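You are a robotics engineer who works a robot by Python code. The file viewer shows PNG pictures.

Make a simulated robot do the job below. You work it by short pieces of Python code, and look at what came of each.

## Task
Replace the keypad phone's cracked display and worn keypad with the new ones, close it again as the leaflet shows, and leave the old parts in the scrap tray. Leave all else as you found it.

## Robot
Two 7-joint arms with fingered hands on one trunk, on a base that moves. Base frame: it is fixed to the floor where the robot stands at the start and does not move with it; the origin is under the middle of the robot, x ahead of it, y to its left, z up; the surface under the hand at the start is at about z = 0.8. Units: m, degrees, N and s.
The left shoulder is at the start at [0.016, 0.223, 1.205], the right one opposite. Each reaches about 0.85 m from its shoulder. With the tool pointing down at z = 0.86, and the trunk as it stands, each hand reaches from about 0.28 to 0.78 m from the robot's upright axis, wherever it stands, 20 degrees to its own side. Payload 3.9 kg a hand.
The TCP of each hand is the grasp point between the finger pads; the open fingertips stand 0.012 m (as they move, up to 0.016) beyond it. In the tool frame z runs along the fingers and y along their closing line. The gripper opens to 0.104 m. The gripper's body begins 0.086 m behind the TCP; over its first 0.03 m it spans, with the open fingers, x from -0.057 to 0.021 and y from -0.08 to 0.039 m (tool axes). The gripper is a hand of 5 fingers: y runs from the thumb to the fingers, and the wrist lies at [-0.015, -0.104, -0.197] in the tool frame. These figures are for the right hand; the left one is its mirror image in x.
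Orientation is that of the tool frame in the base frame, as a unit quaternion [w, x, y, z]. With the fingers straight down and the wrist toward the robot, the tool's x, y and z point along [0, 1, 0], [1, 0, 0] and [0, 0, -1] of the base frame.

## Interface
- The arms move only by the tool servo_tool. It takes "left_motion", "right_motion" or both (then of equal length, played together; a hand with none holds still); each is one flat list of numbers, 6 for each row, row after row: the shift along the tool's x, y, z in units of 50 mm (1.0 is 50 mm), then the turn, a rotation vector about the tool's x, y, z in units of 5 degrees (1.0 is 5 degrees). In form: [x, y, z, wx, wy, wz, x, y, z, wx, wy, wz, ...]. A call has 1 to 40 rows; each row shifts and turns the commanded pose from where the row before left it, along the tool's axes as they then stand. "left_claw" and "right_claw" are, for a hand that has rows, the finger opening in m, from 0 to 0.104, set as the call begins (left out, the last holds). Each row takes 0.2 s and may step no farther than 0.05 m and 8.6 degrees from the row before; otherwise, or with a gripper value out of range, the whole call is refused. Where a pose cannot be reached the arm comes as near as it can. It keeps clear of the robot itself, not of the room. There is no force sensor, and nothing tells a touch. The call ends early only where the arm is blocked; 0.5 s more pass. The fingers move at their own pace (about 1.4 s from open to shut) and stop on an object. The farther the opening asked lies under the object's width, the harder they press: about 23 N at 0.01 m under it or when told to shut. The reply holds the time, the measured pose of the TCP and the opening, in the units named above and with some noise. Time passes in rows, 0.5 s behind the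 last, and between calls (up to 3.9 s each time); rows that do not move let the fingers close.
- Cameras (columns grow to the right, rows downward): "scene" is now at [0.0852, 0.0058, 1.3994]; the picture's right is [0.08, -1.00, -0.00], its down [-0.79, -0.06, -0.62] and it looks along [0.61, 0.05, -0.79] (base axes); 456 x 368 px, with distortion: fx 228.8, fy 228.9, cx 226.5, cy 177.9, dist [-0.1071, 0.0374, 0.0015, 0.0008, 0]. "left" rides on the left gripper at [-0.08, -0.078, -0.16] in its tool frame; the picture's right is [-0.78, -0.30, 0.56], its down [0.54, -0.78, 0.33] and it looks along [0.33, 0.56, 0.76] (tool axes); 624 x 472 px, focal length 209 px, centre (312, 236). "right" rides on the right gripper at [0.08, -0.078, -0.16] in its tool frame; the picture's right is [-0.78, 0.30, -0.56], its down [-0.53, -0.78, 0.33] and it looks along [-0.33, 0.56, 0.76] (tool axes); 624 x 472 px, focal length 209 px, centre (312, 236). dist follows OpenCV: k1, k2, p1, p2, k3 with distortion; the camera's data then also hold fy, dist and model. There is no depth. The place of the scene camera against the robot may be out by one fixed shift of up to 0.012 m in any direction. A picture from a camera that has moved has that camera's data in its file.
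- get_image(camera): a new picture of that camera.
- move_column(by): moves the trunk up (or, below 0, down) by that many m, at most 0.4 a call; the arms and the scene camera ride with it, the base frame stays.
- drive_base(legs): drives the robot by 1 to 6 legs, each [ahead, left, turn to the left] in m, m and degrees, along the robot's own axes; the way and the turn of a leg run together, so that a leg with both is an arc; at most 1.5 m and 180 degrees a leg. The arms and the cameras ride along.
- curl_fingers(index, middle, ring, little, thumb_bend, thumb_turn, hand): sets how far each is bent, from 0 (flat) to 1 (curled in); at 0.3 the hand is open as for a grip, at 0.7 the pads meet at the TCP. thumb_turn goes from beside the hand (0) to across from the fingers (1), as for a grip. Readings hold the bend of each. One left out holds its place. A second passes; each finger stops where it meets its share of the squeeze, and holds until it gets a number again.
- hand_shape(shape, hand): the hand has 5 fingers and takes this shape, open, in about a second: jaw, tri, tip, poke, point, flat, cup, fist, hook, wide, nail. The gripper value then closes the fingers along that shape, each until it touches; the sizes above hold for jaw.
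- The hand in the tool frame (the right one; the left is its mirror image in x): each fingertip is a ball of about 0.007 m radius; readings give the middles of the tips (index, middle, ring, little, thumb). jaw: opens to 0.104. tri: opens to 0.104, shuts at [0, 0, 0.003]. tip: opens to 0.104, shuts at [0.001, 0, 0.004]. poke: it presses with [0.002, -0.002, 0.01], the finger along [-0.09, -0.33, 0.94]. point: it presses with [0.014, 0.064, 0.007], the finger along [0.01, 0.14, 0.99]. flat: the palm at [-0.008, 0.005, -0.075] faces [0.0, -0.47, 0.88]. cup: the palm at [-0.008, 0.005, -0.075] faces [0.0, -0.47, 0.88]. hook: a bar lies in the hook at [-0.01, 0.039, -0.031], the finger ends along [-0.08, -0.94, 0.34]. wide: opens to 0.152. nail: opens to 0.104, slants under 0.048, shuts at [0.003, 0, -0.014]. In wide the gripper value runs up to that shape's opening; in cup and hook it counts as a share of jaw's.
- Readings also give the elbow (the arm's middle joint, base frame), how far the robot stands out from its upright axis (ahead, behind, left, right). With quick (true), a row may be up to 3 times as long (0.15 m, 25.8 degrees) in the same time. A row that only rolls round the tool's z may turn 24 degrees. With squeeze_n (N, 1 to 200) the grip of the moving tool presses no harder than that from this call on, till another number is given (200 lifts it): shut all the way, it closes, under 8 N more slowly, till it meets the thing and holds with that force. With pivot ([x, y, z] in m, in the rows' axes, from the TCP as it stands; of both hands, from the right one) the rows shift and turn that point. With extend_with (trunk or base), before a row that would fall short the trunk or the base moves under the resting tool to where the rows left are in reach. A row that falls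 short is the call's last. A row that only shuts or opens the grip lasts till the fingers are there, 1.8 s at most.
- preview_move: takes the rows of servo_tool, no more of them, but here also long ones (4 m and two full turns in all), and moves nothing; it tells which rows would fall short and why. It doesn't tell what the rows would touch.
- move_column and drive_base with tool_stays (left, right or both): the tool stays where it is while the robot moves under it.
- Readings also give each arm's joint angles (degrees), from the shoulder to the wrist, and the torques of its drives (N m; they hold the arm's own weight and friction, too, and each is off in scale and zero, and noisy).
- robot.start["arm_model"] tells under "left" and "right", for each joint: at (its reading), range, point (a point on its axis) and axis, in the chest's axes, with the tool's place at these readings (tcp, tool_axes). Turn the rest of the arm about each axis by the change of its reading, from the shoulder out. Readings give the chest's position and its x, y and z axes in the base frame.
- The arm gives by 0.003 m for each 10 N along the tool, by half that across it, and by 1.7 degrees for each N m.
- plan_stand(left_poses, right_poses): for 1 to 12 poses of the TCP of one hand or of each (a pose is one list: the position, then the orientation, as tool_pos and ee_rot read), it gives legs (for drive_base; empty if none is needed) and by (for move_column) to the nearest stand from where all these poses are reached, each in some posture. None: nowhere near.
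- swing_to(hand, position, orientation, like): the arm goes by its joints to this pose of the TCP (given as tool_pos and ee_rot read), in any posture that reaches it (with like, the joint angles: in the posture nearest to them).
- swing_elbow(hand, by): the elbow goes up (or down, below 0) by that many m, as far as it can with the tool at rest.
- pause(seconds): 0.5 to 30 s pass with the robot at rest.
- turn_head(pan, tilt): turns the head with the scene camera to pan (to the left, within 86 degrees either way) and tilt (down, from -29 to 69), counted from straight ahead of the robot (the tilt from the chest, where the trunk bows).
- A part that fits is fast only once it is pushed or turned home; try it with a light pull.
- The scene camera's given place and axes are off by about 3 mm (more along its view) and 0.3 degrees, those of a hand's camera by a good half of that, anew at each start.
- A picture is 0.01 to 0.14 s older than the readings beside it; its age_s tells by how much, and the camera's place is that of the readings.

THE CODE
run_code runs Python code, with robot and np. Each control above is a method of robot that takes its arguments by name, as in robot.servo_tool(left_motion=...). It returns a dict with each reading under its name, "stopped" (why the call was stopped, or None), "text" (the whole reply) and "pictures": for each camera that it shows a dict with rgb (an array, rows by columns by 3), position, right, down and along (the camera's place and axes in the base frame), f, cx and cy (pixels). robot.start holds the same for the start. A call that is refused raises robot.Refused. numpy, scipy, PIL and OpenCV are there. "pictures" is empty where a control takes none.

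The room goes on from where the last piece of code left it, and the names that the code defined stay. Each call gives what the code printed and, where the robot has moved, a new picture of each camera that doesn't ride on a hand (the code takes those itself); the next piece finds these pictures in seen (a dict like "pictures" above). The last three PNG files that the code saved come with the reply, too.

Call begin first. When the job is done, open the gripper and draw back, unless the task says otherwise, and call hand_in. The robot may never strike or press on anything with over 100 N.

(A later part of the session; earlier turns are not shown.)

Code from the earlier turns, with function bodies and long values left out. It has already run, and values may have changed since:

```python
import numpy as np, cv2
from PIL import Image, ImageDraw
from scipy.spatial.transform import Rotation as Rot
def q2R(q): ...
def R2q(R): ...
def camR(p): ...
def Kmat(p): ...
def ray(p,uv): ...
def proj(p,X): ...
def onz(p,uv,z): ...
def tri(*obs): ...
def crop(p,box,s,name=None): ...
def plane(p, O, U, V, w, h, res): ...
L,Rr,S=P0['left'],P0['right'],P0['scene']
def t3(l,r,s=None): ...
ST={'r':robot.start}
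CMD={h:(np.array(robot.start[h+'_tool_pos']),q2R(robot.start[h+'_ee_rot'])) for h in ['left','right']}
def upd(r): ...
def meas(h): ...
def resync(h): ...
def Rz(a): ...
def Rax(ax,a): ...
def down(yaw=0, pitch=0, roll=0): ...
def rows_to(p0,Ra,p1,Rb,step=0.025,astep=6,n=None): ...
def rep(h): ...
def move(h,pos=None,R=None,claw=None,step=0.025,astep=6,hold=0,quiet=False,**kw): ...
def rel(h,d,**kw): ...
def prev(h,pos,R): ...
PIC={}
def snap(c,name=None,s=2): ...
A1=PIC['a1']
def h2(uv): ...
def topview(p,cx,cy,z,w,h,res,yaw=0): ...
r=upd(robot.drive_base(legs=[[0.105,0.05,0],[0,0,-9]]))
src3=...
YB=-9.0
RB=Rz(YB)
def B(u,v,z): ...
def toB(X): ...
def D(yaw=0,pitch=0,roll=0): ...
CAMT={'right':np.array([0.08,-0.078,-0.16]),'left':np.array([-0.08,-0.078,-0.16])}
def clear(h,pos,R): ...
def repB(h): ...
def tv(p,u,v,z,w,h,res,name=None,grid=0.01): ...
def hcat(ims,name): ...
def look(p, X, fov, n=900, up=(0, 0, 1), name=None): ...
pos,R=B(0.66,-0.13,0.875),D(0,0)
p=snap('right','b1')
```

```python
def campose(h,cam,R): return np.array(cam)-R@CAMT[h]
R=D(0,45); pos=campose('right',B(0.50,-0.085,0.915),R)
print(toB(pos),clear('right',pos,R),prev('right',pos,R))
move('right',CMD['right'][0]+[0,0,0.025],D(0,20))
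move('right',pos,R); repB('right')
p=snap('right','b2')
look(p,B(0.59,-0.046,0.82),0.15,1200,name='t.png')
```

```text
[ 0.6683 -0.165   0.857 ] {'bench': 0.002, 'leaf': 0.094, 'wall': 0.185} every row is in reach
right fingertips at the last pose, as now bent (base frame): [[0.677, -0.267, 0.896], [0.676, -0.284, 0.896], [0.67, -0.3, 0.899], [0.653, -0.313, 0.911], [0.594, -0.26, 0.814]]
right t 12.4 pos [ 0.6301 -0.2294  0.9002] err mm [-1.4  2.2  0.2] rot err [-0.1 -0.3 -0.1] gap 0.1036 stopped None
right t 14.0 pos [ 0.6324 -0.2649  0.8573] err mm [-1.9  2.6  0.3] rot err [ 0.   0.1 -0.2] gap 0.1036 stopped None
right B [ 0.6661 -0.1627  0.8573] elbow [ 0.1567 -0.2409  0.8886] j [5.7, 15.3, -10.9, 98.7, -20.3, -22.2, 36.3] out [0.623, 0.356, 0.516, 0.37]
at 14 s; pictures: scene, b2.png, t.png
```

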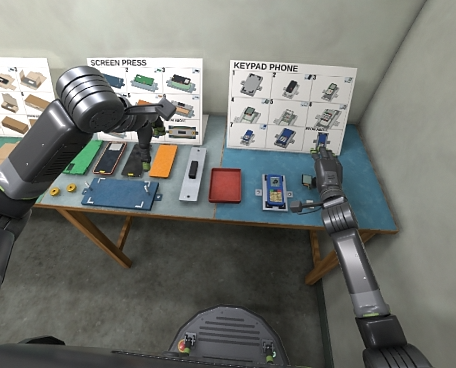

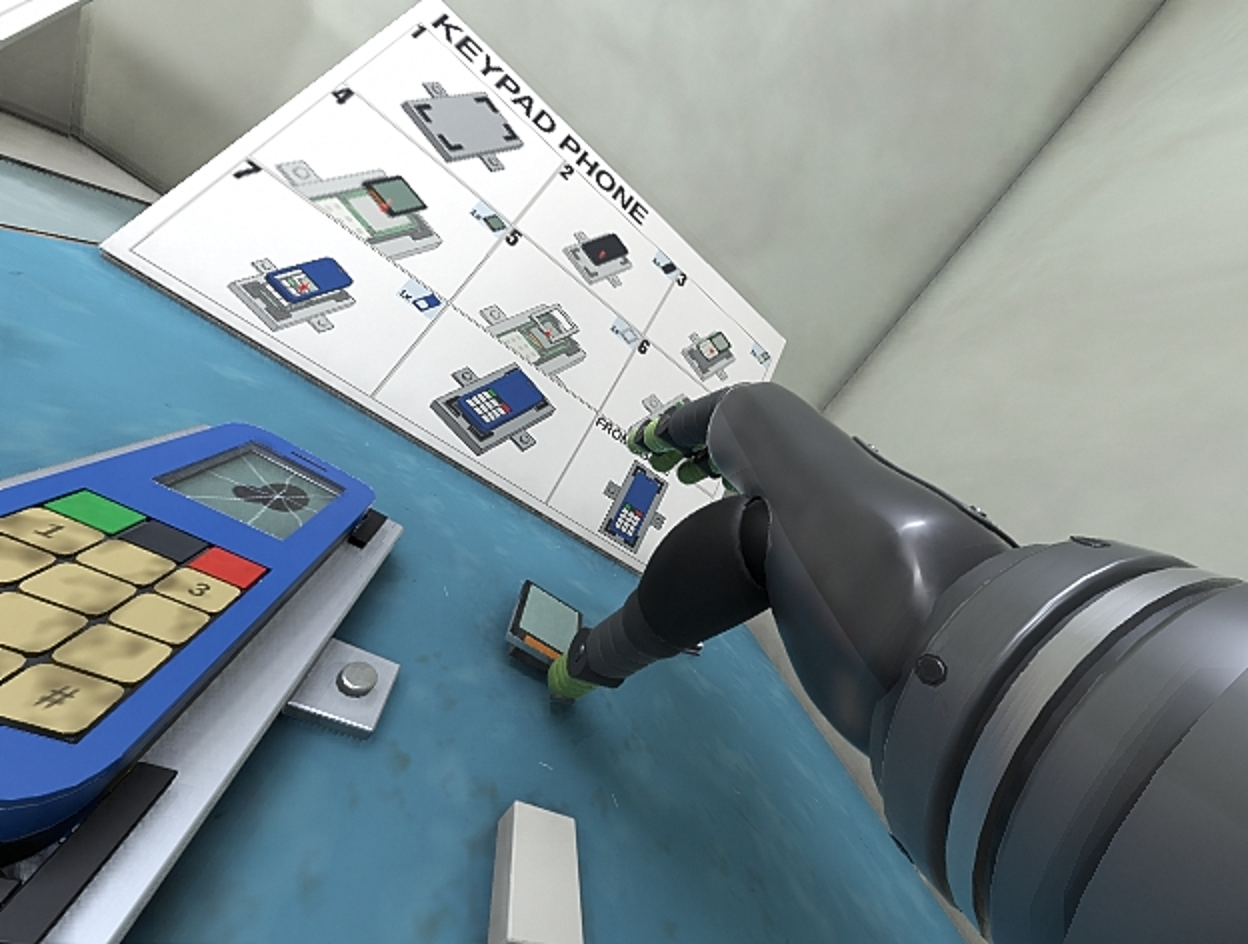

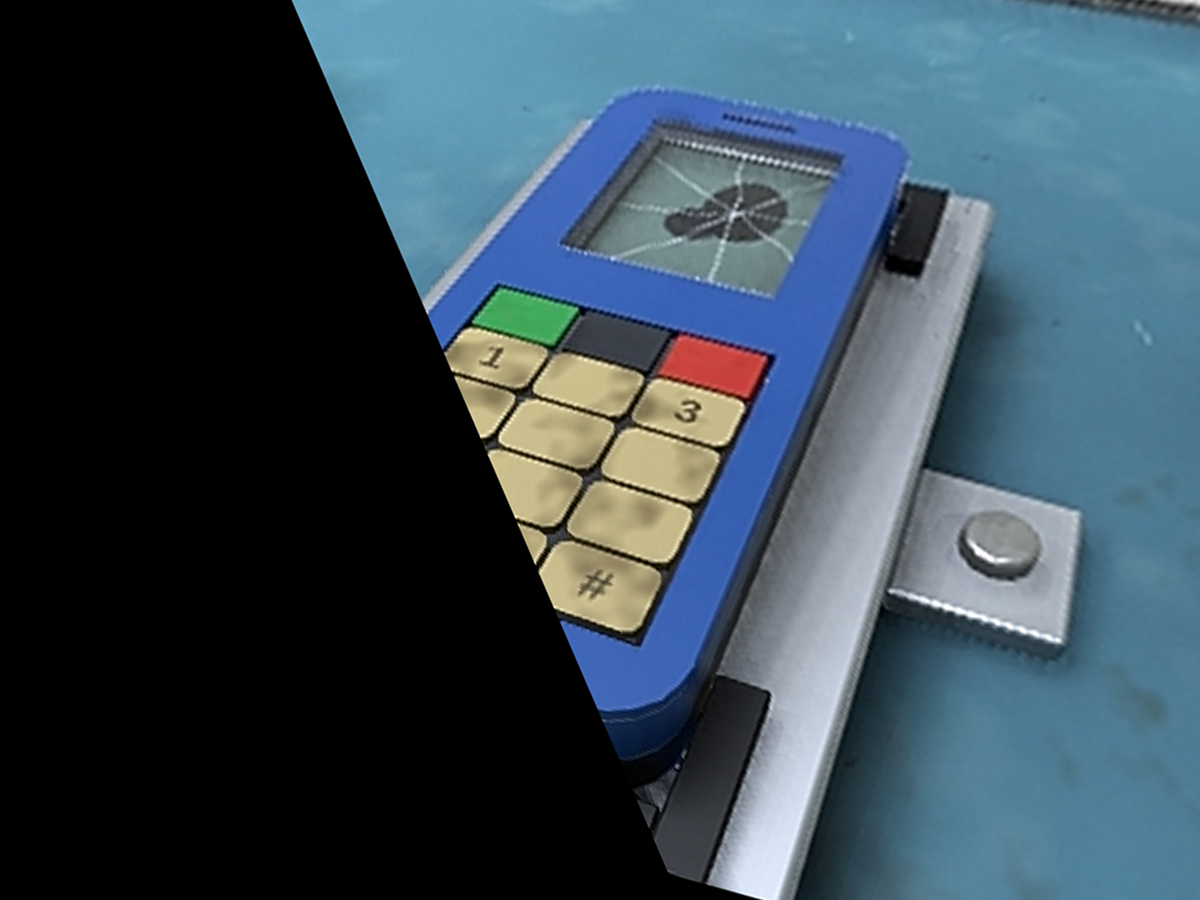

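```python
rel('right',B(-0.01,0,0.004),step=0.01)
rel('right',B(0,0,0.05))
def safe(h,pos,R,zmin=0.035,**kw):
    p0,Ra=CMD[h]; rv=Rot.from_matrix(Ra.T@R).as_rotvec()
    for s in np.linspace(0.2,1,5):
        c=clear(h,p0+(np.array(pos)-p0)*s,Ra@Rot.from_rotvec(rv*s).as_matrix())
        assert c['bench']>=zmin and c['leaf']>0.015 and c['wall']>0.015,(s,c)
    return move(h,pos,R,**kw)
safe('right',B(0.66,-0.20,0.89),D(0,0))
p=snap('right','b3')
hcat([tv(PIC['a1'],0.62,-0.156,0.815,0.08,0.14,0.00015),tv(p,0.62,-0.156,0.815,0.08,0.14,0.00015)],'t.png')
```

```text
right t 15.0 pos [ 0.624  -0.2647  0.8602] err mm [-0.4  1.2 -0.8] rot err [0.  0.2 0.1] gap 0.1036 stopped None
right t 15.8 pos [ 0.6236 -0.2642  0.9133] err mm [-0.8  1.7  2.3] rot err [ 0.1  0.1 -0. ] gap 0.1036 stopped None
right t 18.0 pos [ 0.6189 -0.2998  0.8902] err mm [-1.7  1.   0.2] rot err [-0.1  0.1 -0.1] gap 0.1036 stopped None
at 18 s; pictures: scene, b3.png, t.png
```

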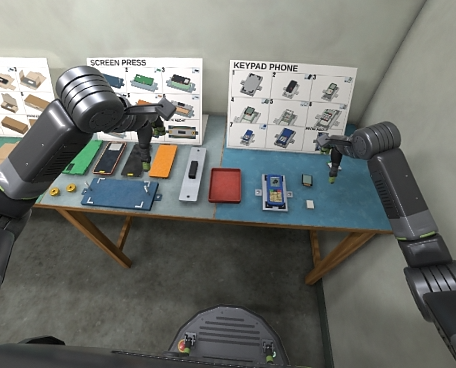

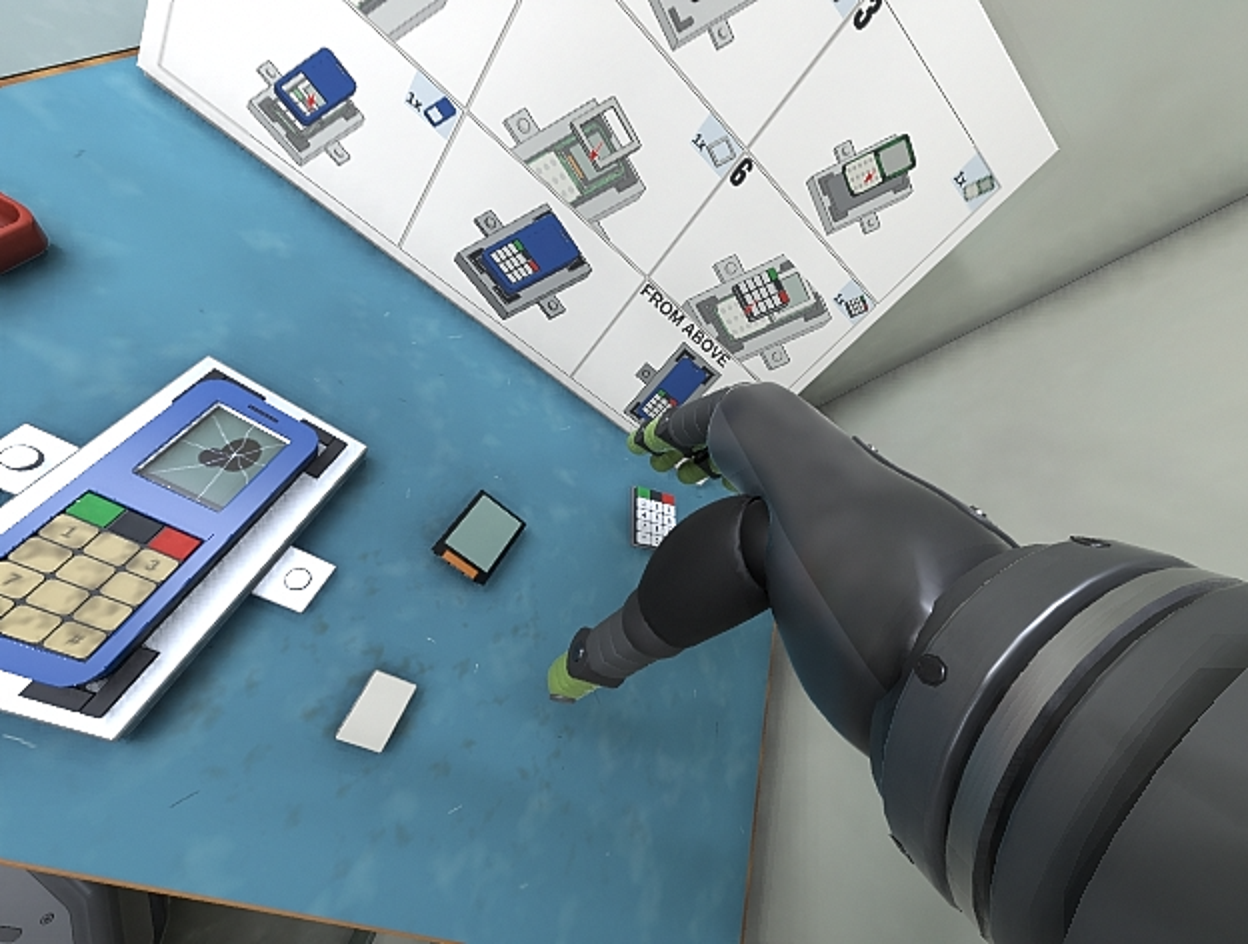

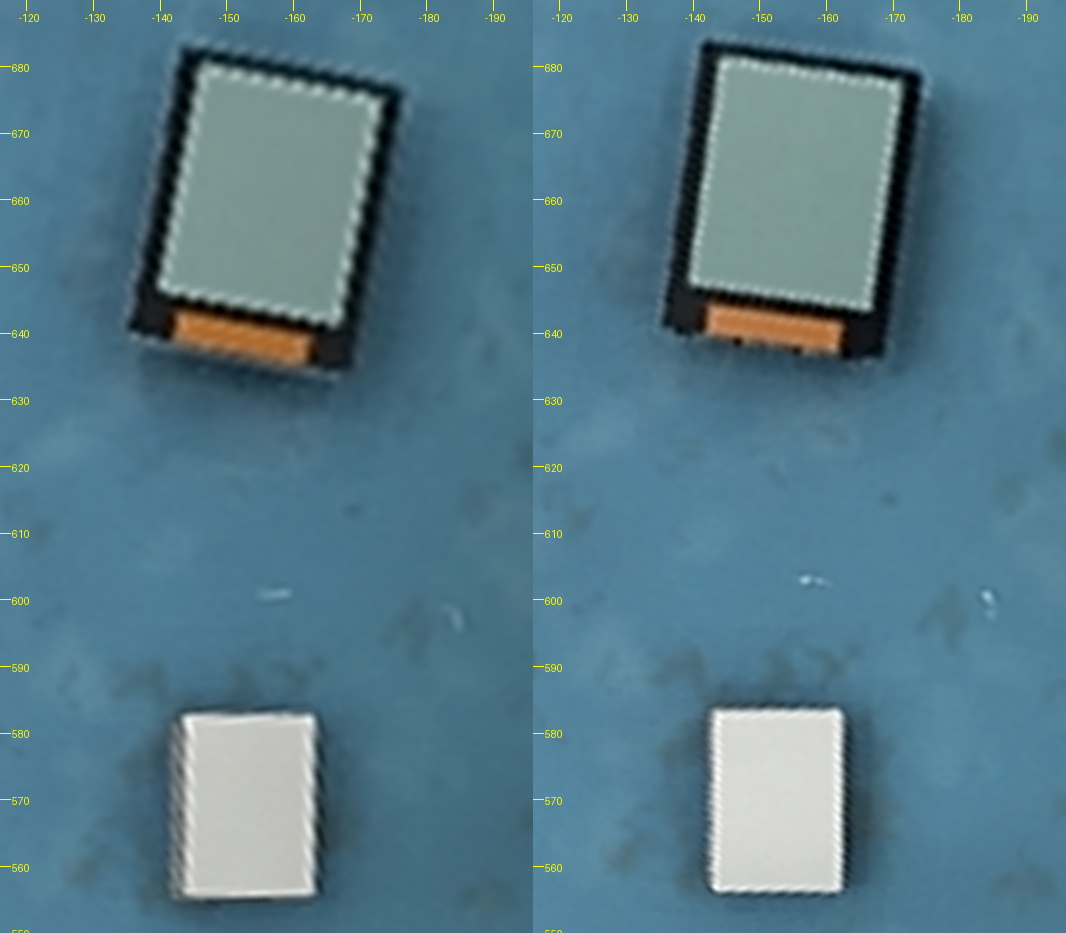

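```python
safe('right',B(0.63,-0.10,0.90),D(45,0)); repB('right')
p=snap('right','b4',s=0)
print(prev('right',B(0.605,-0.046,0.89),D(90,0)))
safe('right',B(0.605,-0.046,0.89),D(90,0)); repB('right')
p=snap('right','b5')
R=D(90,40,-20); pos=campose('right',B(0.58,-0.17,0.89),R)
print(toB(pos),clear('right',pos,R),prev('right',pos,R))
```

```text
right t 20.1 pos [ 0.6054 -0.1956  0.9003] err mm [-1.2  1.7  0.3] rot err [ 0.1 -0.1 -0.3] gap 0.1036 stopped None
right B [ 0.6285 -0.0985  0.9003] elbow [ 0.3093 -0.3087  0.9884] j [40.0, 28.7, -28.0, 92.8, 53.3, -78.4, -15.2] out [0.613, 0.355, 0.516, 0.449]
every row is in reach
right fingertips at the last pose, as now bent (base frame): [[0.593, -0.081, 0.888], [0.61, -0.083, 0.887], [0.627, -0.085, 0.891], [0.641, -0.09, 0.91], [0.58, -0.197, 0.889]]
right t 22.8 pos [ 0.5913 -0.1397  0.8899] err mm [ 0.9  0.4 -0.1] rot err [-0.1  0.  -0.4] gap 0.1036 stopped None
right B [ 0.6059 -0.0455  0.8899] elbow [ 0.3518 -0.2725  1.0108] j [48.8, 22.5, -35.2, 77.3, 74.2, -88.9, -57.6] out [0.573, 0.355, 0.516, 0.415]
[ 0.7099 -0.0312  0.8459] {'bench': -0.005, 'leaf': 0.055, 'wall': 0.132} every row is in reach
right fingertips at the last pose, as now bent (base frame): [[0.699, -0.094, 0.88], [0.715, -0.098, 0.884], [0.728, -0.107, 0.892], [0.733, -0.124, 0.908], [0.69, -0.185, 0.807]]
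at 23 s; pictures: scene, b5.png
```

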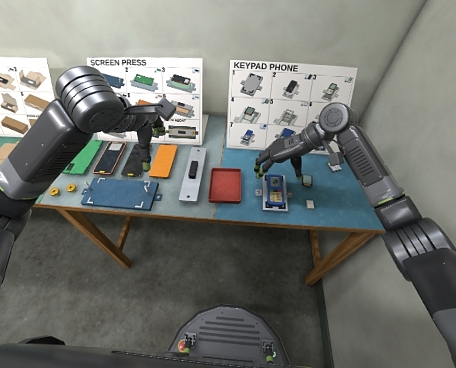

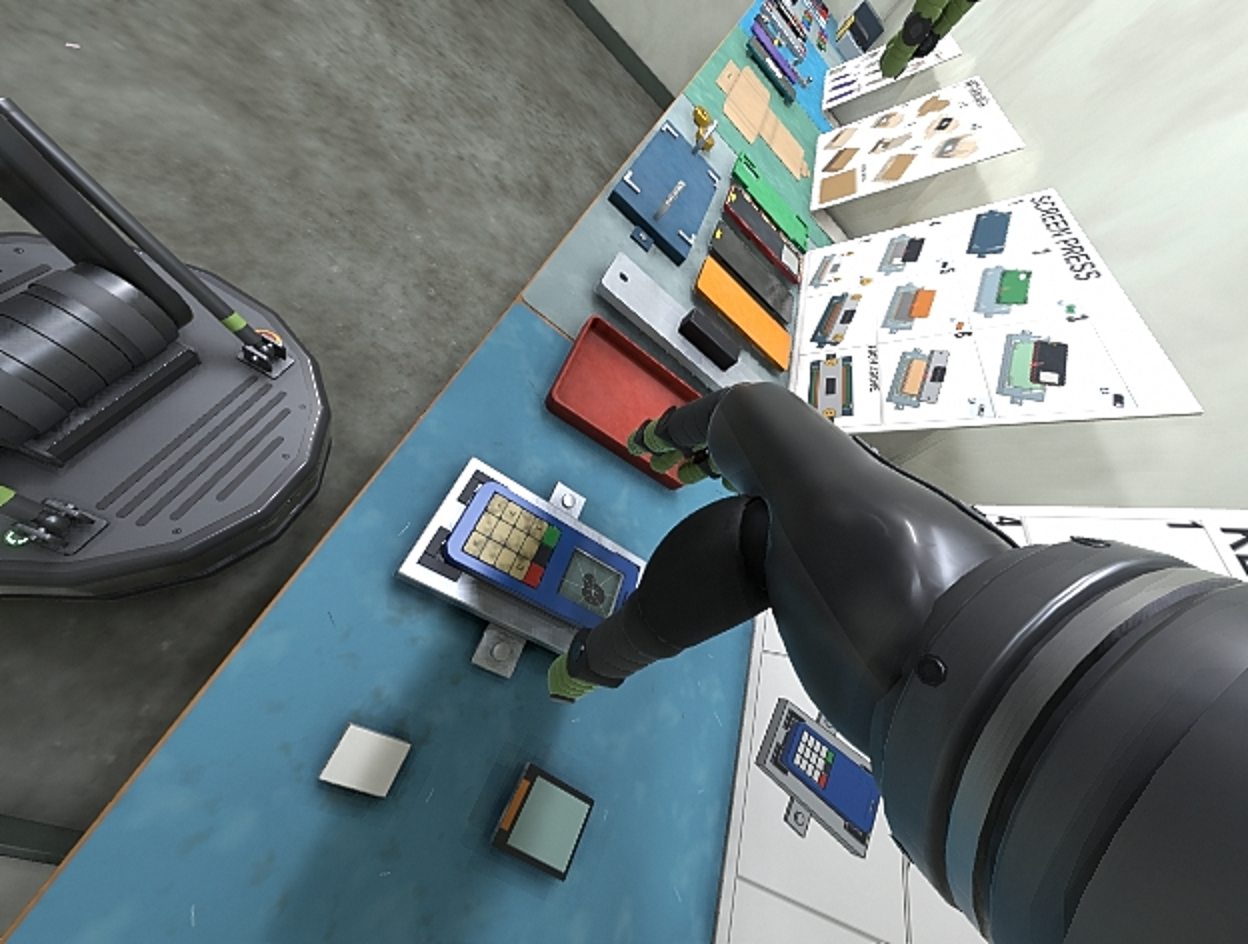

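```python
def claw(h,g,n=1,**kw):
    r=upd(robot.servo_tool(**{h+'_motion':[0.0]*(6*n),h+'_claw':float(g)},**kw)); return r
TIPS={}
ims=[]
for sh in ['nail','tip','tri']:
    upd(robot.hand_shape(shape=sh,hand='right'))
    for g in [0.06,0.048,0.04,0.032]:
        r=claw('right',g)
        TIPS[sh,g]=np.array(r['right_fingertips'])
        print(sh,g,r['right_finger_gap'],r['right_fingertips'],r['right_bend'])
        if g==0.048:
            p=snap('right'); ims.append(crop(p,(250,190,410,350),3))
hcat(ims,'t.png'); rep('right')
```

```text
nail 0.06 0.0603 [[0.0001, 0.0376, -0.0052], [-0.0089, -0.0034, -0.047], [-0.0249, -0.008, -0.0562], [-0.0367, -0.008, -0.0619], [-0.0002, -0.0379, -0.0061]] [0.5, 0.93, 0.95, 0.96, 0.38, 1.0]
nail 0.048 0.0477 [[0.0008, 0.0316, -0.0143], [-0.0089, -0.0034, -0.047], [-0.0244, -0.0069, -0.0554], [-0.0355, -0.0078, -0.0625], [0.0004, -0.0312, -0.0136]] [0.6, 0.93, 0.95, 0.96, 0.39, 1.0]
nail 0.04 0.0397 [[0.0003, 0.027, -0.0136], [-0.0085, -0.0042, -0.0478], [-0.0254, -0.0072, -0.0558], [-0.0355, -0.0078, -0.0625], [0.0011, -0.0266, -0.0159]] [0.65, 0.93, 0.95, 0.96, 0.44, 1.0]
nail 0.032 0.0313 [[0.0032, 0.0233, -0.0135], [-0.0091, -0.0037, -0.0467], [-0.0251, -0.0071, -0.0542], [-0.0355, -0.0078, -0.0625], [0.0022, -0.0246, -0.0153]] [0.7, 0.93, 0.95, 0.96, 0.5, 1.0]
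tip 0.06 0.0604 [[0.0001, 0.0367, 0.0037], [-0.0091, -0.0037, -0.0467], [-0.0251, -0.0071, -0.0542], [-0.0372, -0.0076, -0.0602], [0.0, -0.0379, 0.0037]] [0.47, 0.93, 0.95, 0.96, 0.47, 1.0]
tip 0.048 0.0483 [[-0.0005, 0.0314, 0.0036], [-0.0091, -0.0037, -0.0467], [-0.0251, -0.0071, -0.0542], [-0.0359, -0.0075, -0.0619], [-0.0006, -0.0314, 0.0035]] [0.51, 0.93, 0.95, 0.96, 0.51, 1.0]
tip 0.04 0.0397 [[0.0002, 0.0261, 0.0035], [-0.0091, -0.0037, -0.0467], [-0.0251, -0.0071, -0.0542], [-0.0373, -0.0086, -0.0613], [0.0006, -0.0277, 0.002]] [0.55, 0.93, 0.95, 0.96, 0.54, 1.0]
tip 0.032 0.0307 [[0.0006, 0.0228, 0.0044], [-0.0091, -0.0037, -0.0467], [-0.0251, -0.0071, -0.0542], [-0.0374, -0.009, -0.0617], [0.0002, -0.0235, 0.0036]] [0.57, 0.93, 0.95, 0.96, 0.58, 1.0]
tri 0.06 0.0595 [[0.0094, 0.0364, 0.0053], [-0.0088, 0.036, 0.004], [-0.0251, -0.007, -0.055], [-0.036, -0.0072, -0.0605], [-0.0002, -0.0371, 0.0029]] [0.47, 0.47, 0.95, 0.96, 0.47, 1.0]
tri 0.048 0.0476 [[0.0089, 0.0309, 0.0044], [-0.0085, 0.0306, 0.0037], [-0.0251, -0.007, -0.055], [-0.0359, -0.0081, -0.0625], [-0.0005, -0.0311, 0.0031]] [0.51, 0.52, 0.95, 0.96, 0.5, 1.0]
tri 0.04 0.0387 [[0.0096, 0.0267, 0.0042], [-0.009, 0.0262, 0.0037], [-0.0252, -0.0072, -0.0548], [-0.036, -0.0082, -0.0615], [-0.0001, -0.0268, 0.0028]] [0.55, 0.55, 0.95, 0.96, 0.55, 1.0]
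tri 0.032 0.0313 [[0.0095, 0.0231, 0.0047], [-0.0096, 0.0244, 0.0041], [-0.0252, -0.0072, -0.0548], [-0.0371, -0.0082, -0.0618], [-0.0011, -0.0224, 0.0027]] [0.58, 0.57, 0.95, 0.96, 0.58, 1.0]
right t 39.9 pos [ 0.5913 -0.1398  0.8899] err mm [ 0.9  0.3 -0.1] rot err [-0.1  0.  -0.4] gap 0.0313 stopped None
at 40 s; pictures: scene, t.png
```

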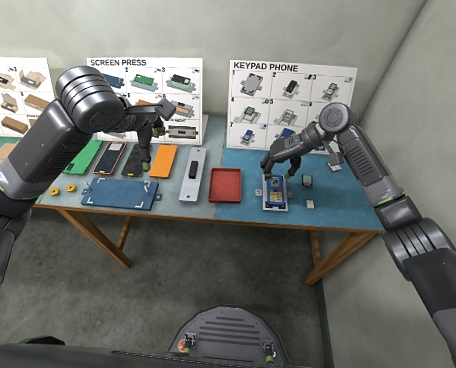

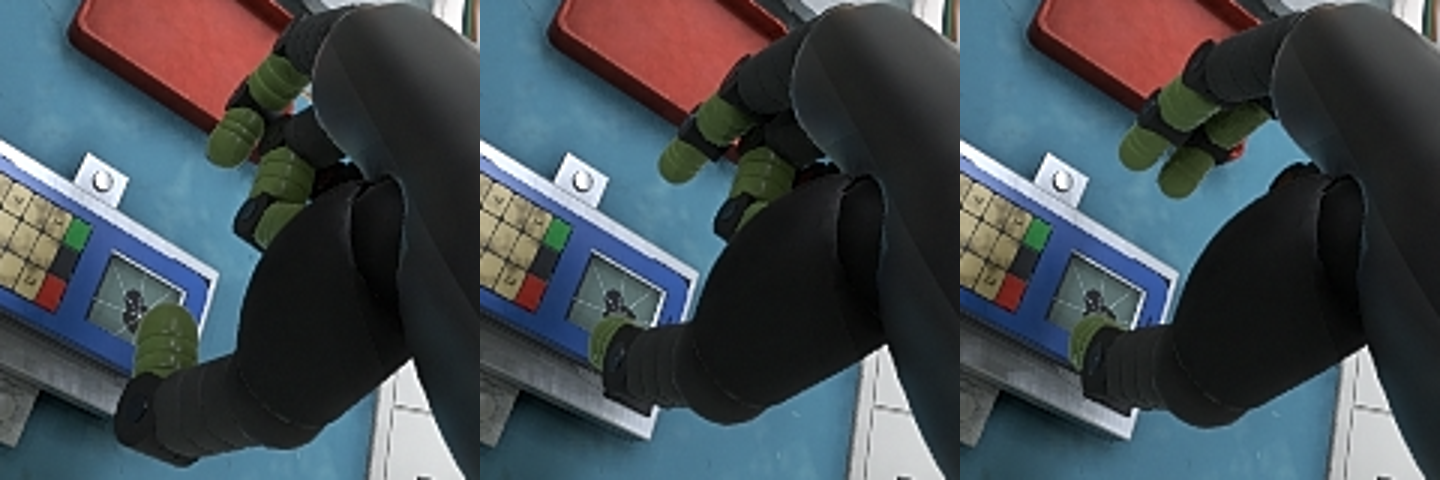

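```python
claw('right',0.005)
def pix_of(h,pos,R,X):
    m=1 if h=='right' else -1
    Rc=np.array([[-0.777,m*0.297,-m*0.555],[-m*0.5344,-0.777,0.3327],[-m*0.3326,0.5551,0.7624]])
    c=Rc@(R.T@(np.array(X)-pos)-CAMT[h]); return np.round(c[:2]/c[2]*209.4+[312,236]),round(c[2],3)
for yaw,pit,rol,cam in [(60,30,-35,(0.57,-0.16,0.875)),(45,35,-35,(0.56,-0.15,0.875)),(60,45,-35,(0.57,-0.15,0.87)),(45,50,-45,(0.57,-0.15,0.865)),(30,50,-45,(0.55,-0.15,0.865))]:
    R=D(yaw,pit,rol); pos=campose('right',B(*cam),R)
    print(yaw,pit,rol,toB(pos),clear('right',pos,R),prev('right',pos,R)[:120].split('\n')[0],[pix_of('right',pos,R,B(u,-0.07,0.82)) for u in (0.55,0.66)])
```

```text
60 30 -35 [ 0.7613 -0.1433  0.8402] {'bench': 0.026, 'leaf': 0.02, 'wall': 0.12} every row is in reach [(array([-1742., -1386.]), np.float64(0.009)), (array([194., 155.]), np.float64(0.115))]
45 35 -35 [ 0.751  -0.1815  0.85  ] {'bench': 0.036, 'leaf': 0.035, 'wall': 0.126} every row is in reach [(array([2419., 1482.]), np.float64(-0.008)), (array([147., 130.]), np.float64(0.102))]
60 45 -35 [ 0.7639 -0.1287  0.8649] {'bench': 0.042, 'leaf': 0.03, 'wall': 0.119} every row is in reach [(array([5417., 2838.]), np.float64(-0.004)), (array([151., 205.]), np.float64(0.103))]
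45 50 -45 [ 0.7561 -0.2039  0.8884] {'bench': 0.037, 'leaf': 0.048, 'wall': 0.124} every row is in reach [(array([683., 479.]), np.float64(-0.04)), (array([-6., 90.]), np.float64(0.066))]
30 50 -45 [ 0.7158 -0.2502  0.8884] {'bench': 0.037, 'leaf': 0.081, 'wall': 0.135} every row is in reach [(array([673., 465.]), np.float64(-0.04)), (array([-88., -10.]), np.float64(0.058))]
at 42 s; pictures: scene
```

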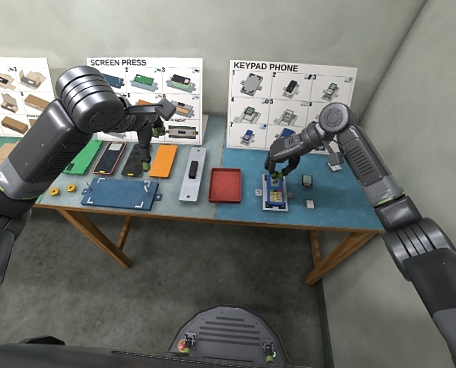

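```python
def findview(h,cam,targets,zmin=0.04,yaws=range(-30,121,15),pits=range(0,76,10),rols=range(-50,51,10),n=4):
    m=1 if h=='right' else -1
    out=[]
    for yaw in yaws:
        for pit in pits:
            for rol in rols:
                R=D(m*yaw,pit,m*rol); pos=campose(h,cam,R)
                ok=True; dep=0
                for X in targets:
                    uv,d=pix_of(h,pos,R,X); x=uv[0] if m==1 else 624-uv[0]
                    if d<0.02 or x<15 or uv[1]<15 or uv[1]>455 or x>(265 if uv[1]>185 else 600): ok=False;break
                    dep+=d/len(targets)
                if not ok: continue
                c=clear(h,pos,R)
                if c['bench']<zmin or c['leaf']<0.025 or c['wall']<0.03: continue
                out.append((dep+0.0002*abs(rol)+0.0001*abs(yaw-45),yaw*m,pit,rol*m,c,dep))
    out.sort(key=lambda t:t[0]); return out[:n]
tg=[B(0.545,-0.07,0.815),B(0.665,-0.07,0.815),B(0.55,-0.022,0.83),B(0.66,-0.022,0.83)]
for cam in [(0.55,-0.15,0.875),(0.52,-0.13,0.875),(0.58,-0.17,0.885)]:
    for o in findview('right',B(*cam),tg,zmin=0.038):
        R=D(*o[1:4]); pos=campose('right',B(*cam),R); print(cam,o,toB(pos),prev('right',pos,R).split('\n')[0][:100])
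```

```text
(0.55, -0.15, 0.875) (np.float64(0.12374999999999999), 120, 40, -50, {'bench': 0.047, 'leaf': 0.14, 'wall': 0.16}, np.float64(0.10624999999999998)) [0.6574 0.0119 0.8933] every row is in reach
(0.55, -0.15, 0.875) (np.float64(0.127), 105, 40, -40, {'bench': 0.047, 'leaf': 0.107, 'wall': 0.153}, np.float64(0.11299999999999999)) [ 0.6812 -0.0056  0.8706] every row is in reach
(0.55, -0.15, 0.875) (np.float64(0.1275), 105, 30, -50, {'bench': 0.047, 'leaf': 0.099, 'wall': 0.155}, np.float64(0.11150000000000002)) [ 0.6952 -0.0196  0.878 ] every row is in reach
(0.55, -0.15, 0.875) (np.float64(0.13049999999999998), 120, 30, -50, {'bench': 0.047, 'leaf': 0.134, 'wall': 0.17}, np.float64(0.11299999999999999)) [0.6565 0.0135 0.878 ] every row is in reach
(0.52, -0.13, 0.875) (np.float64(0.12350000000000001), 105, 40, -50, {'bench': 0.047, 'leaf': 0.132, 'wall': 0.164}, np.float64(0.10750000000000001)) [ 0.6657 -0.0014  0.8933] every row is in reach
(0.52, -0.13, 0.875) (np.float64(0.12675), 75, 30, -40, {'bench': 0.038, 'leaf': 0.076, 'wall': 0.157}, np.float64(0.11574999999999999)) [ 0.7052 -0.0729  0.8524] every row is in reach
(0.52, -0.13, 0.875) (np.float64(0.12775), 90, 40, -40, {'bench': 0.047, 'leaf': 0.104, 'wall': 0.158}, np.float64(0.11524999999999999)) [ 0.6841 -0.0245  0.8706] every row is in reach
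(0.52, -0.13, 0.875) (np.float64(0.12849999999999998), 90, 30, -50, {'bench': 0.047, 'leaf': 0.099, 'wall': 0.164}, np.float64(0.11399999999999999)) [ 0.694  -0.0417  0.878 ] every row is in reach
(0.58, -0.17, 0.885) (np.float64(0.134), 105, 30, -40, {'bench': 0.048, 'leaf': 0.076, 'wall': 0.143}, np.float64(0.12)) [ 0.7118 -0.0279  0.8624] every row is in reach
(0.58, -0.17, 0.885) (np.float64(0.135), 105, 40, -30, {'bench': 0.045, 'leaf': 0.091, 'wall': 0.143}, np.float64(0.123)) [ 0.6923 -0.0125  0.8596] every row is in reach
(0.58, -0.17, 0.885) (np.float64(0.13625), 120, 40, -40, {'bench': 0.057, 'leaf': 0.106, 'wall': 0.152}, np.float64(0.12075)) [0.6694 0.0034 0.8806] every row is in reach
(0.58, -0.17, 0.885) (np.float64(0.1365), 120, 30, -50, {'bench': 0.057, 'leaf': 0.112, 'wall': 0.15}, np.float64(0.119)) [ 0.6865 -0.0065  0.888 ] every row is in reach
at 42 s; pictures: scene
```

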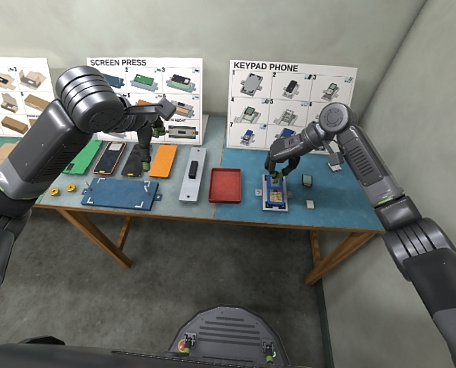

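```python
def staged(h,pos,R,n=3,zmin=0.035,lim=0.462):
    p0,Ra=CMD[h]; rv=Rot.from_matrix(Ra.T@R).as_rotvec()
    for s in np.arange(1,n+1)/n:
        safe(h,p0+(np.array(pos)-p0)*s,Ra@Rot.from_rotvec(rv*s).as_matrix(),zmin=zmin,quiet=True)
        so=ST['r']['stands out'][3]
        if so>lim:
            print('elbow near wall',so); repB(h); return False
    rep(h); repB(h); return True
R=D(95,35,-42); pos=campose('right',B(0.535,-0.15,0.905),R)
if staged('right',pos,R,4):
    if staged('right',pos-[0,0,0.032],R,1):
        p=snap('right','b6')
        look(p,B(0.595,-0.06,0.818),(0.14,0.08),1400,name='t.png')
```

```text
right t 46.2 pos [ 0.6771 -0.1417  0.8959] err mm [-1.   0.6 -0.3] rot err [ 0.1  0.  -0.4] gap 0.0056 stopped None
right B [ 0.6909 -0.034   0.8959] elbow [ 0.2844 -0.2446  0.9381] j [30.2, 16.0, -11.6, 72.4, 94.6, -58.5, -108.0] out [0.615, 0.355, 0.516, 0.372]
right t 46.9 pos [ 0.6768 -0.1399  0.8641] err mm [-1.3  2.4 -0.1] rot err [ 0.  -0.  -0.3] gap 0.0056 stopped None
right B [ 0.6904 -0.0323  0.8641] elbow [ 0.2791 -0.2326  0.9323] j [29.4, 14.3, -10.8, 67.4, 96.1, -59.0, -114.5] out [0.614, 0.355, 0.516, 0.362]
at 47 s; pictures: scene, b6.png, t.png
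```

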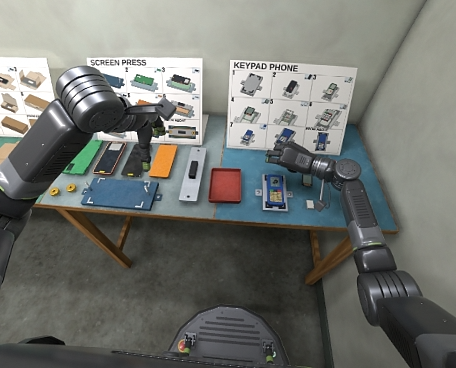

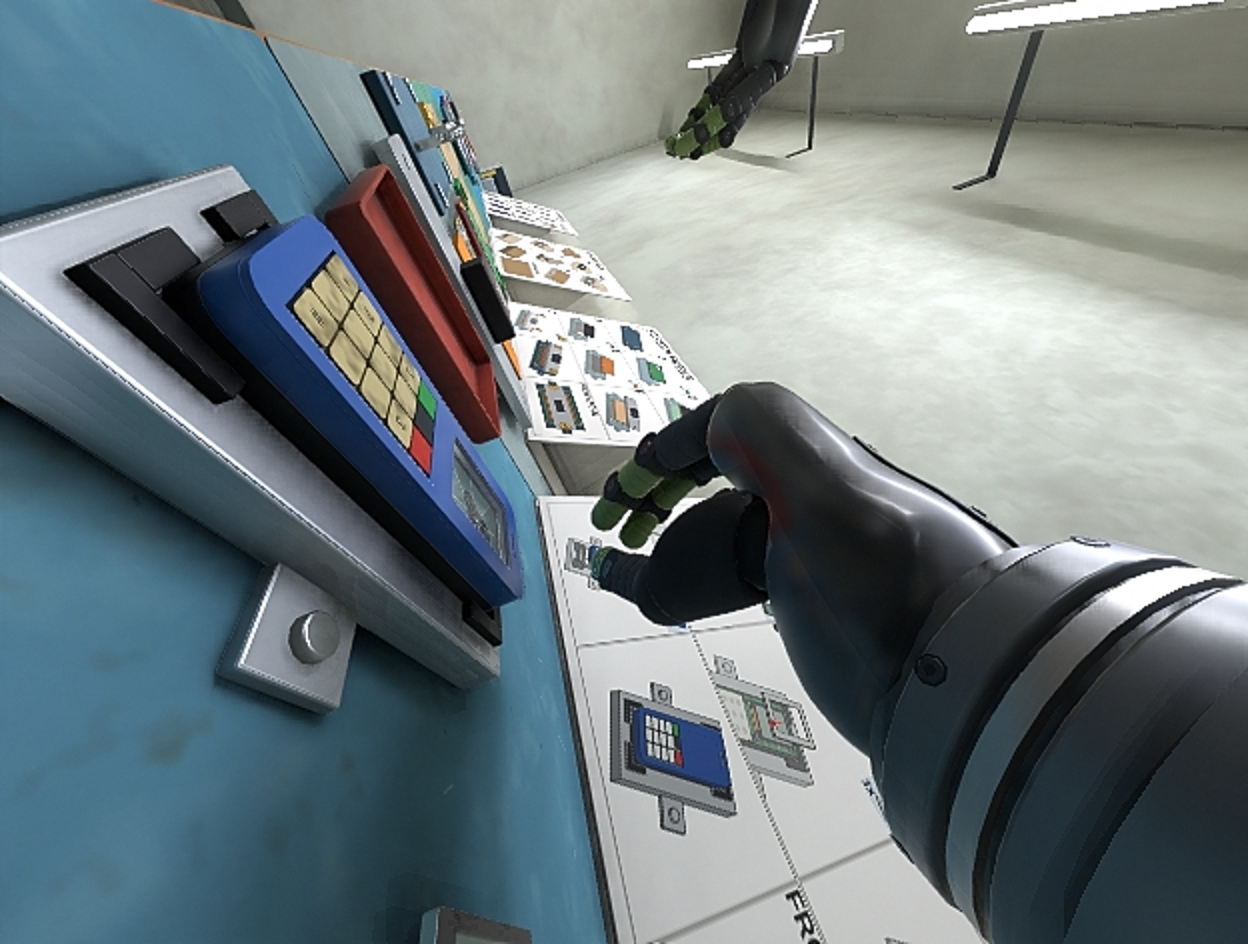

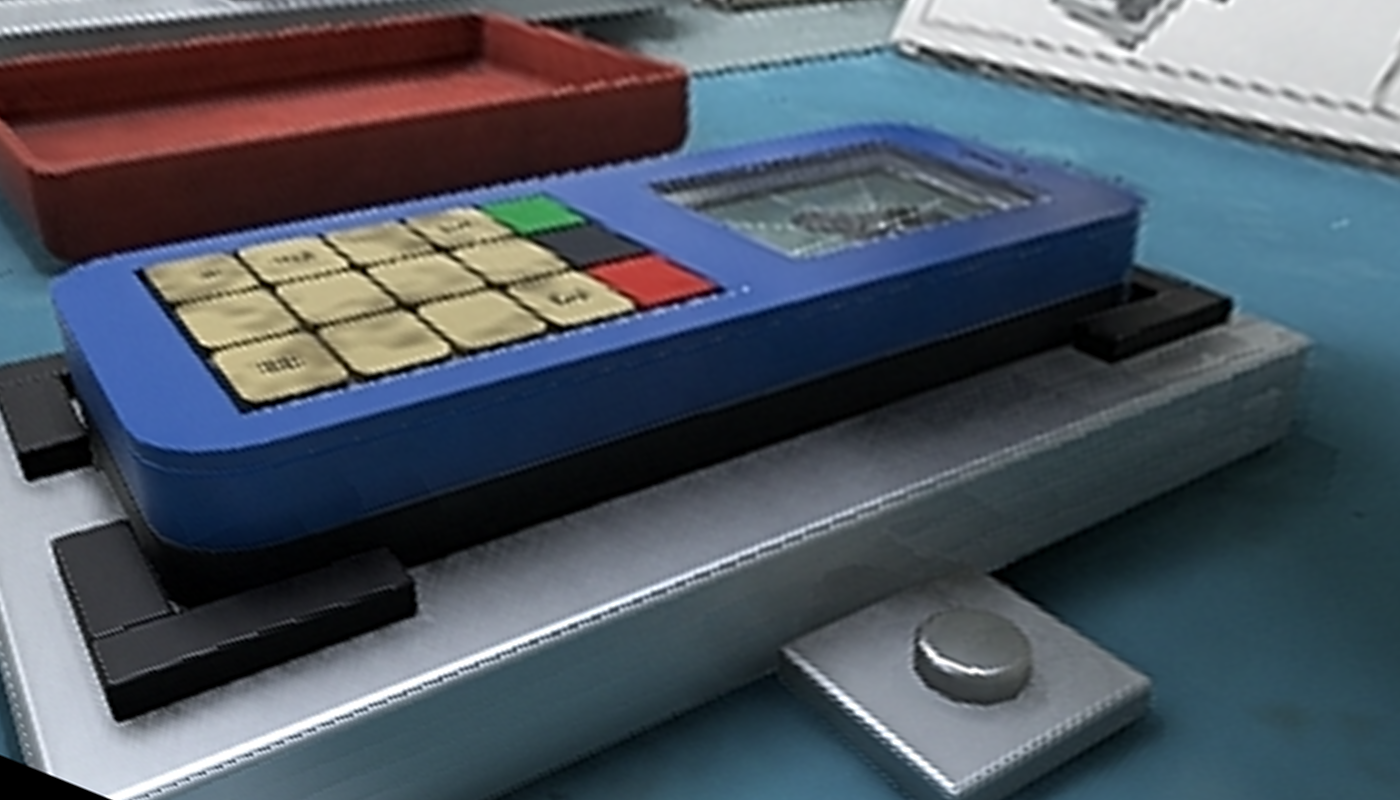

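```python
staged('right',CMD['right'][0]+[0,0,0.05],CMD['right'][1],1)
staged('right',B(0.68,-0.10,0.90),D(70,10),2)
p=snap('right','b7',s=0)
staged('right',B(0.72,-0.20,0.875),D(60,0),2)
p=snap('right','b8')
tv(p,0.70,-0.21,0.815,0.18,0.14,0.00015,'t.png')
```

```text
right t 48.4 pos [ 0.6771 -0.1411  0.9135] err mm [-1.   1.2 -0.7] rot err [ 0.   0.1 -0.2] gap 0.0056 stopped None
right B [ 0.6908 -0.0334  0.9135] elbow [ 0.2856 -0.2478  0.9369] j [30.5, 16.8, -11.6, 75.4, 93.4, -58.7, -104.4] out [0.613, 0.355, 0.516, 0.377]
right t 51.4 pos [ 0.6552 -0.2035  0.9002] err mm [-0.8  1.6  0.2] rot err [-0.2  0.  -0.1] gap 0.0056 stopped None
right B [ 0.679  -0.0985  0.9002] elbow [ 0.3495 -0.2864  1.0214] j [50.0, 24.9, -28.0, 65.7, 77.0, -77.3, -56.8] out [0.643, 0.355, 0.516, 0.426]
right t 53.5 pos [ 0.6789 -0.3086  0.8746] err mm [-0.9  1.6 -0.4] rot err [-0.  -0.1 -0. ] gap 0.0056 stopped None
right B [ 0.7188 -0.1986  0.8746] elbow [ 0.3743 -0.2914  1.0592] j [58.7, 25.8, -30.0, 45.6, 70.9, -76.6, -61.3] out [0.687, 0.355, 0.516, 0.431]
at 54 s; pictures: scene, b8.png, t.png
```

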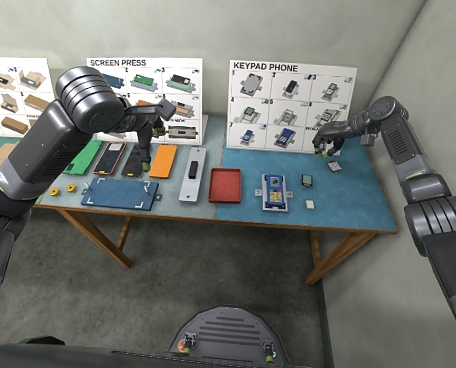

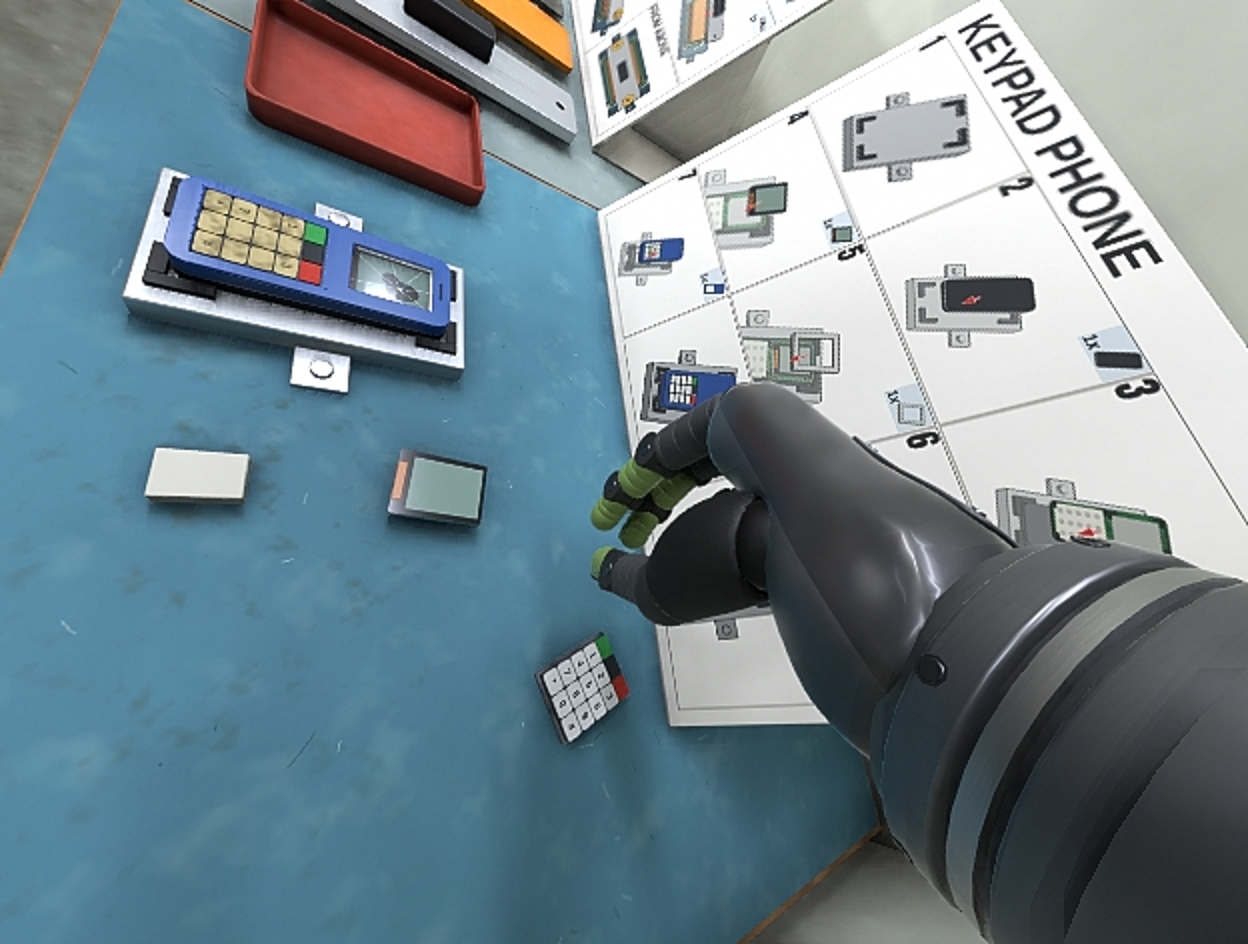

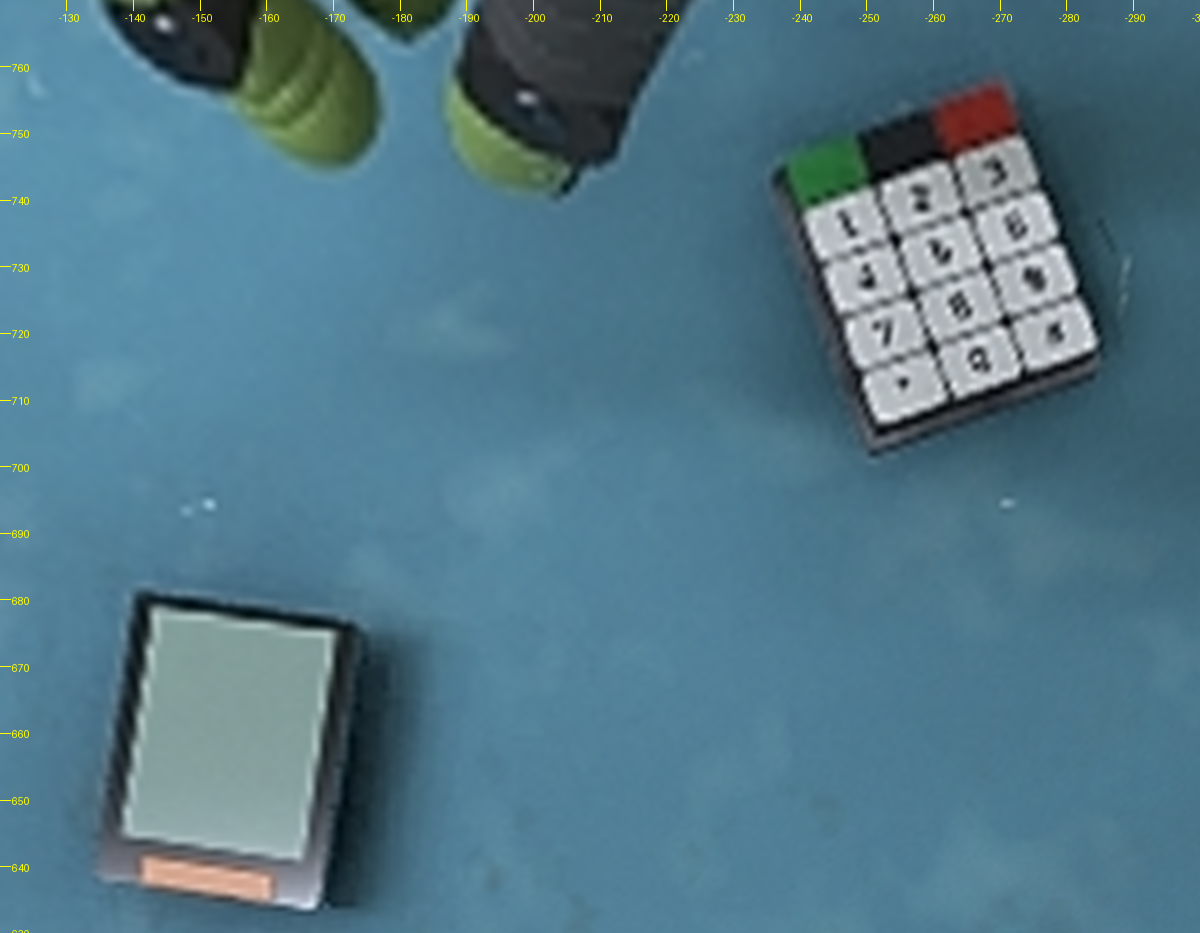

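```python
staged('right',B(0.60,-0.24,0.95),D(20,0),2)
p=snap('right','b9',s=0)
upd(robot.hand_shape(shape='tri',hand='left')); claw('left',0.005)
staged('left',B(0.64,0.06,0.89),D(-10,0),2); snap('left','c1',s=0)
staged('left',B(0.63,0.01,0.88),D(-50,0),1); snap('left','c2',s=0)
print(prev('left',B(0.605,-0.03,0.88),D(-90,0)).split('\n')[0])
staged('left',B(0.605,-0.03,0.88),D(-90,0),1); snap('left','c3')
R=D(-95,35,42); pos=campose('left',B(0.535,0.06,0.91),R)
print(toB(pos),clear('left',pos,R),prev('left',pos,R))
```

```text
elbow near wall 0.498
right B [ 0.659  -0.2192  0.9126] elbow [ 0.3038 -0.355   1.0253] j [43.5, 39.0, -25.2, 82.1, 63.6, -75.1, -24.6] out [0.618, 0.355, 0.515, 0.498]
elbow near wall 0.499
left B [0.5943 0.1637 0.9618] elbow [0.3546 0.4262 1.0279] j [52.5, 27.3, -49.9, 110.5, 30.4, -95.3, 49.7] out [0.619, 0.355, 0.434, 0.499]
elbow near wall 0.499
left B [0.6296 0.0102 0.882 ] elbow [0.3872 0.3363 1.0264] j [56.5, 11.1, -59.7, 79.2, 48.3, -65.0, 4.8] out [0.619, 0.355, 0.344, 0.499]
every row is in reach
elbow near wall 0.5
left B [ 0.605  -0.0317  0.8798] elbow [0.4038 0.2862 1.0512] j [61.5, 2.7, -59.2, 61.4, 75.5, -70.6, -45.3] out [0.619, 0.355, 0.298, 0.5]
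[ 0.692  -0.0555  0.9012] {'bench': 0.082, 'leaf': 0.108, 'wall': 0.337} every row is in reach
left fingertips at the last pose, as now bent (base frame): [[0.667, -0.174, 0.9], [0.682, -0.172, 0.911], [0.665, -0.12, 0.946], [0.672, -0.114, 0.956], [0.679, -0.157, 0.894]]
at 64 s; pictures: scene, c3.png
```

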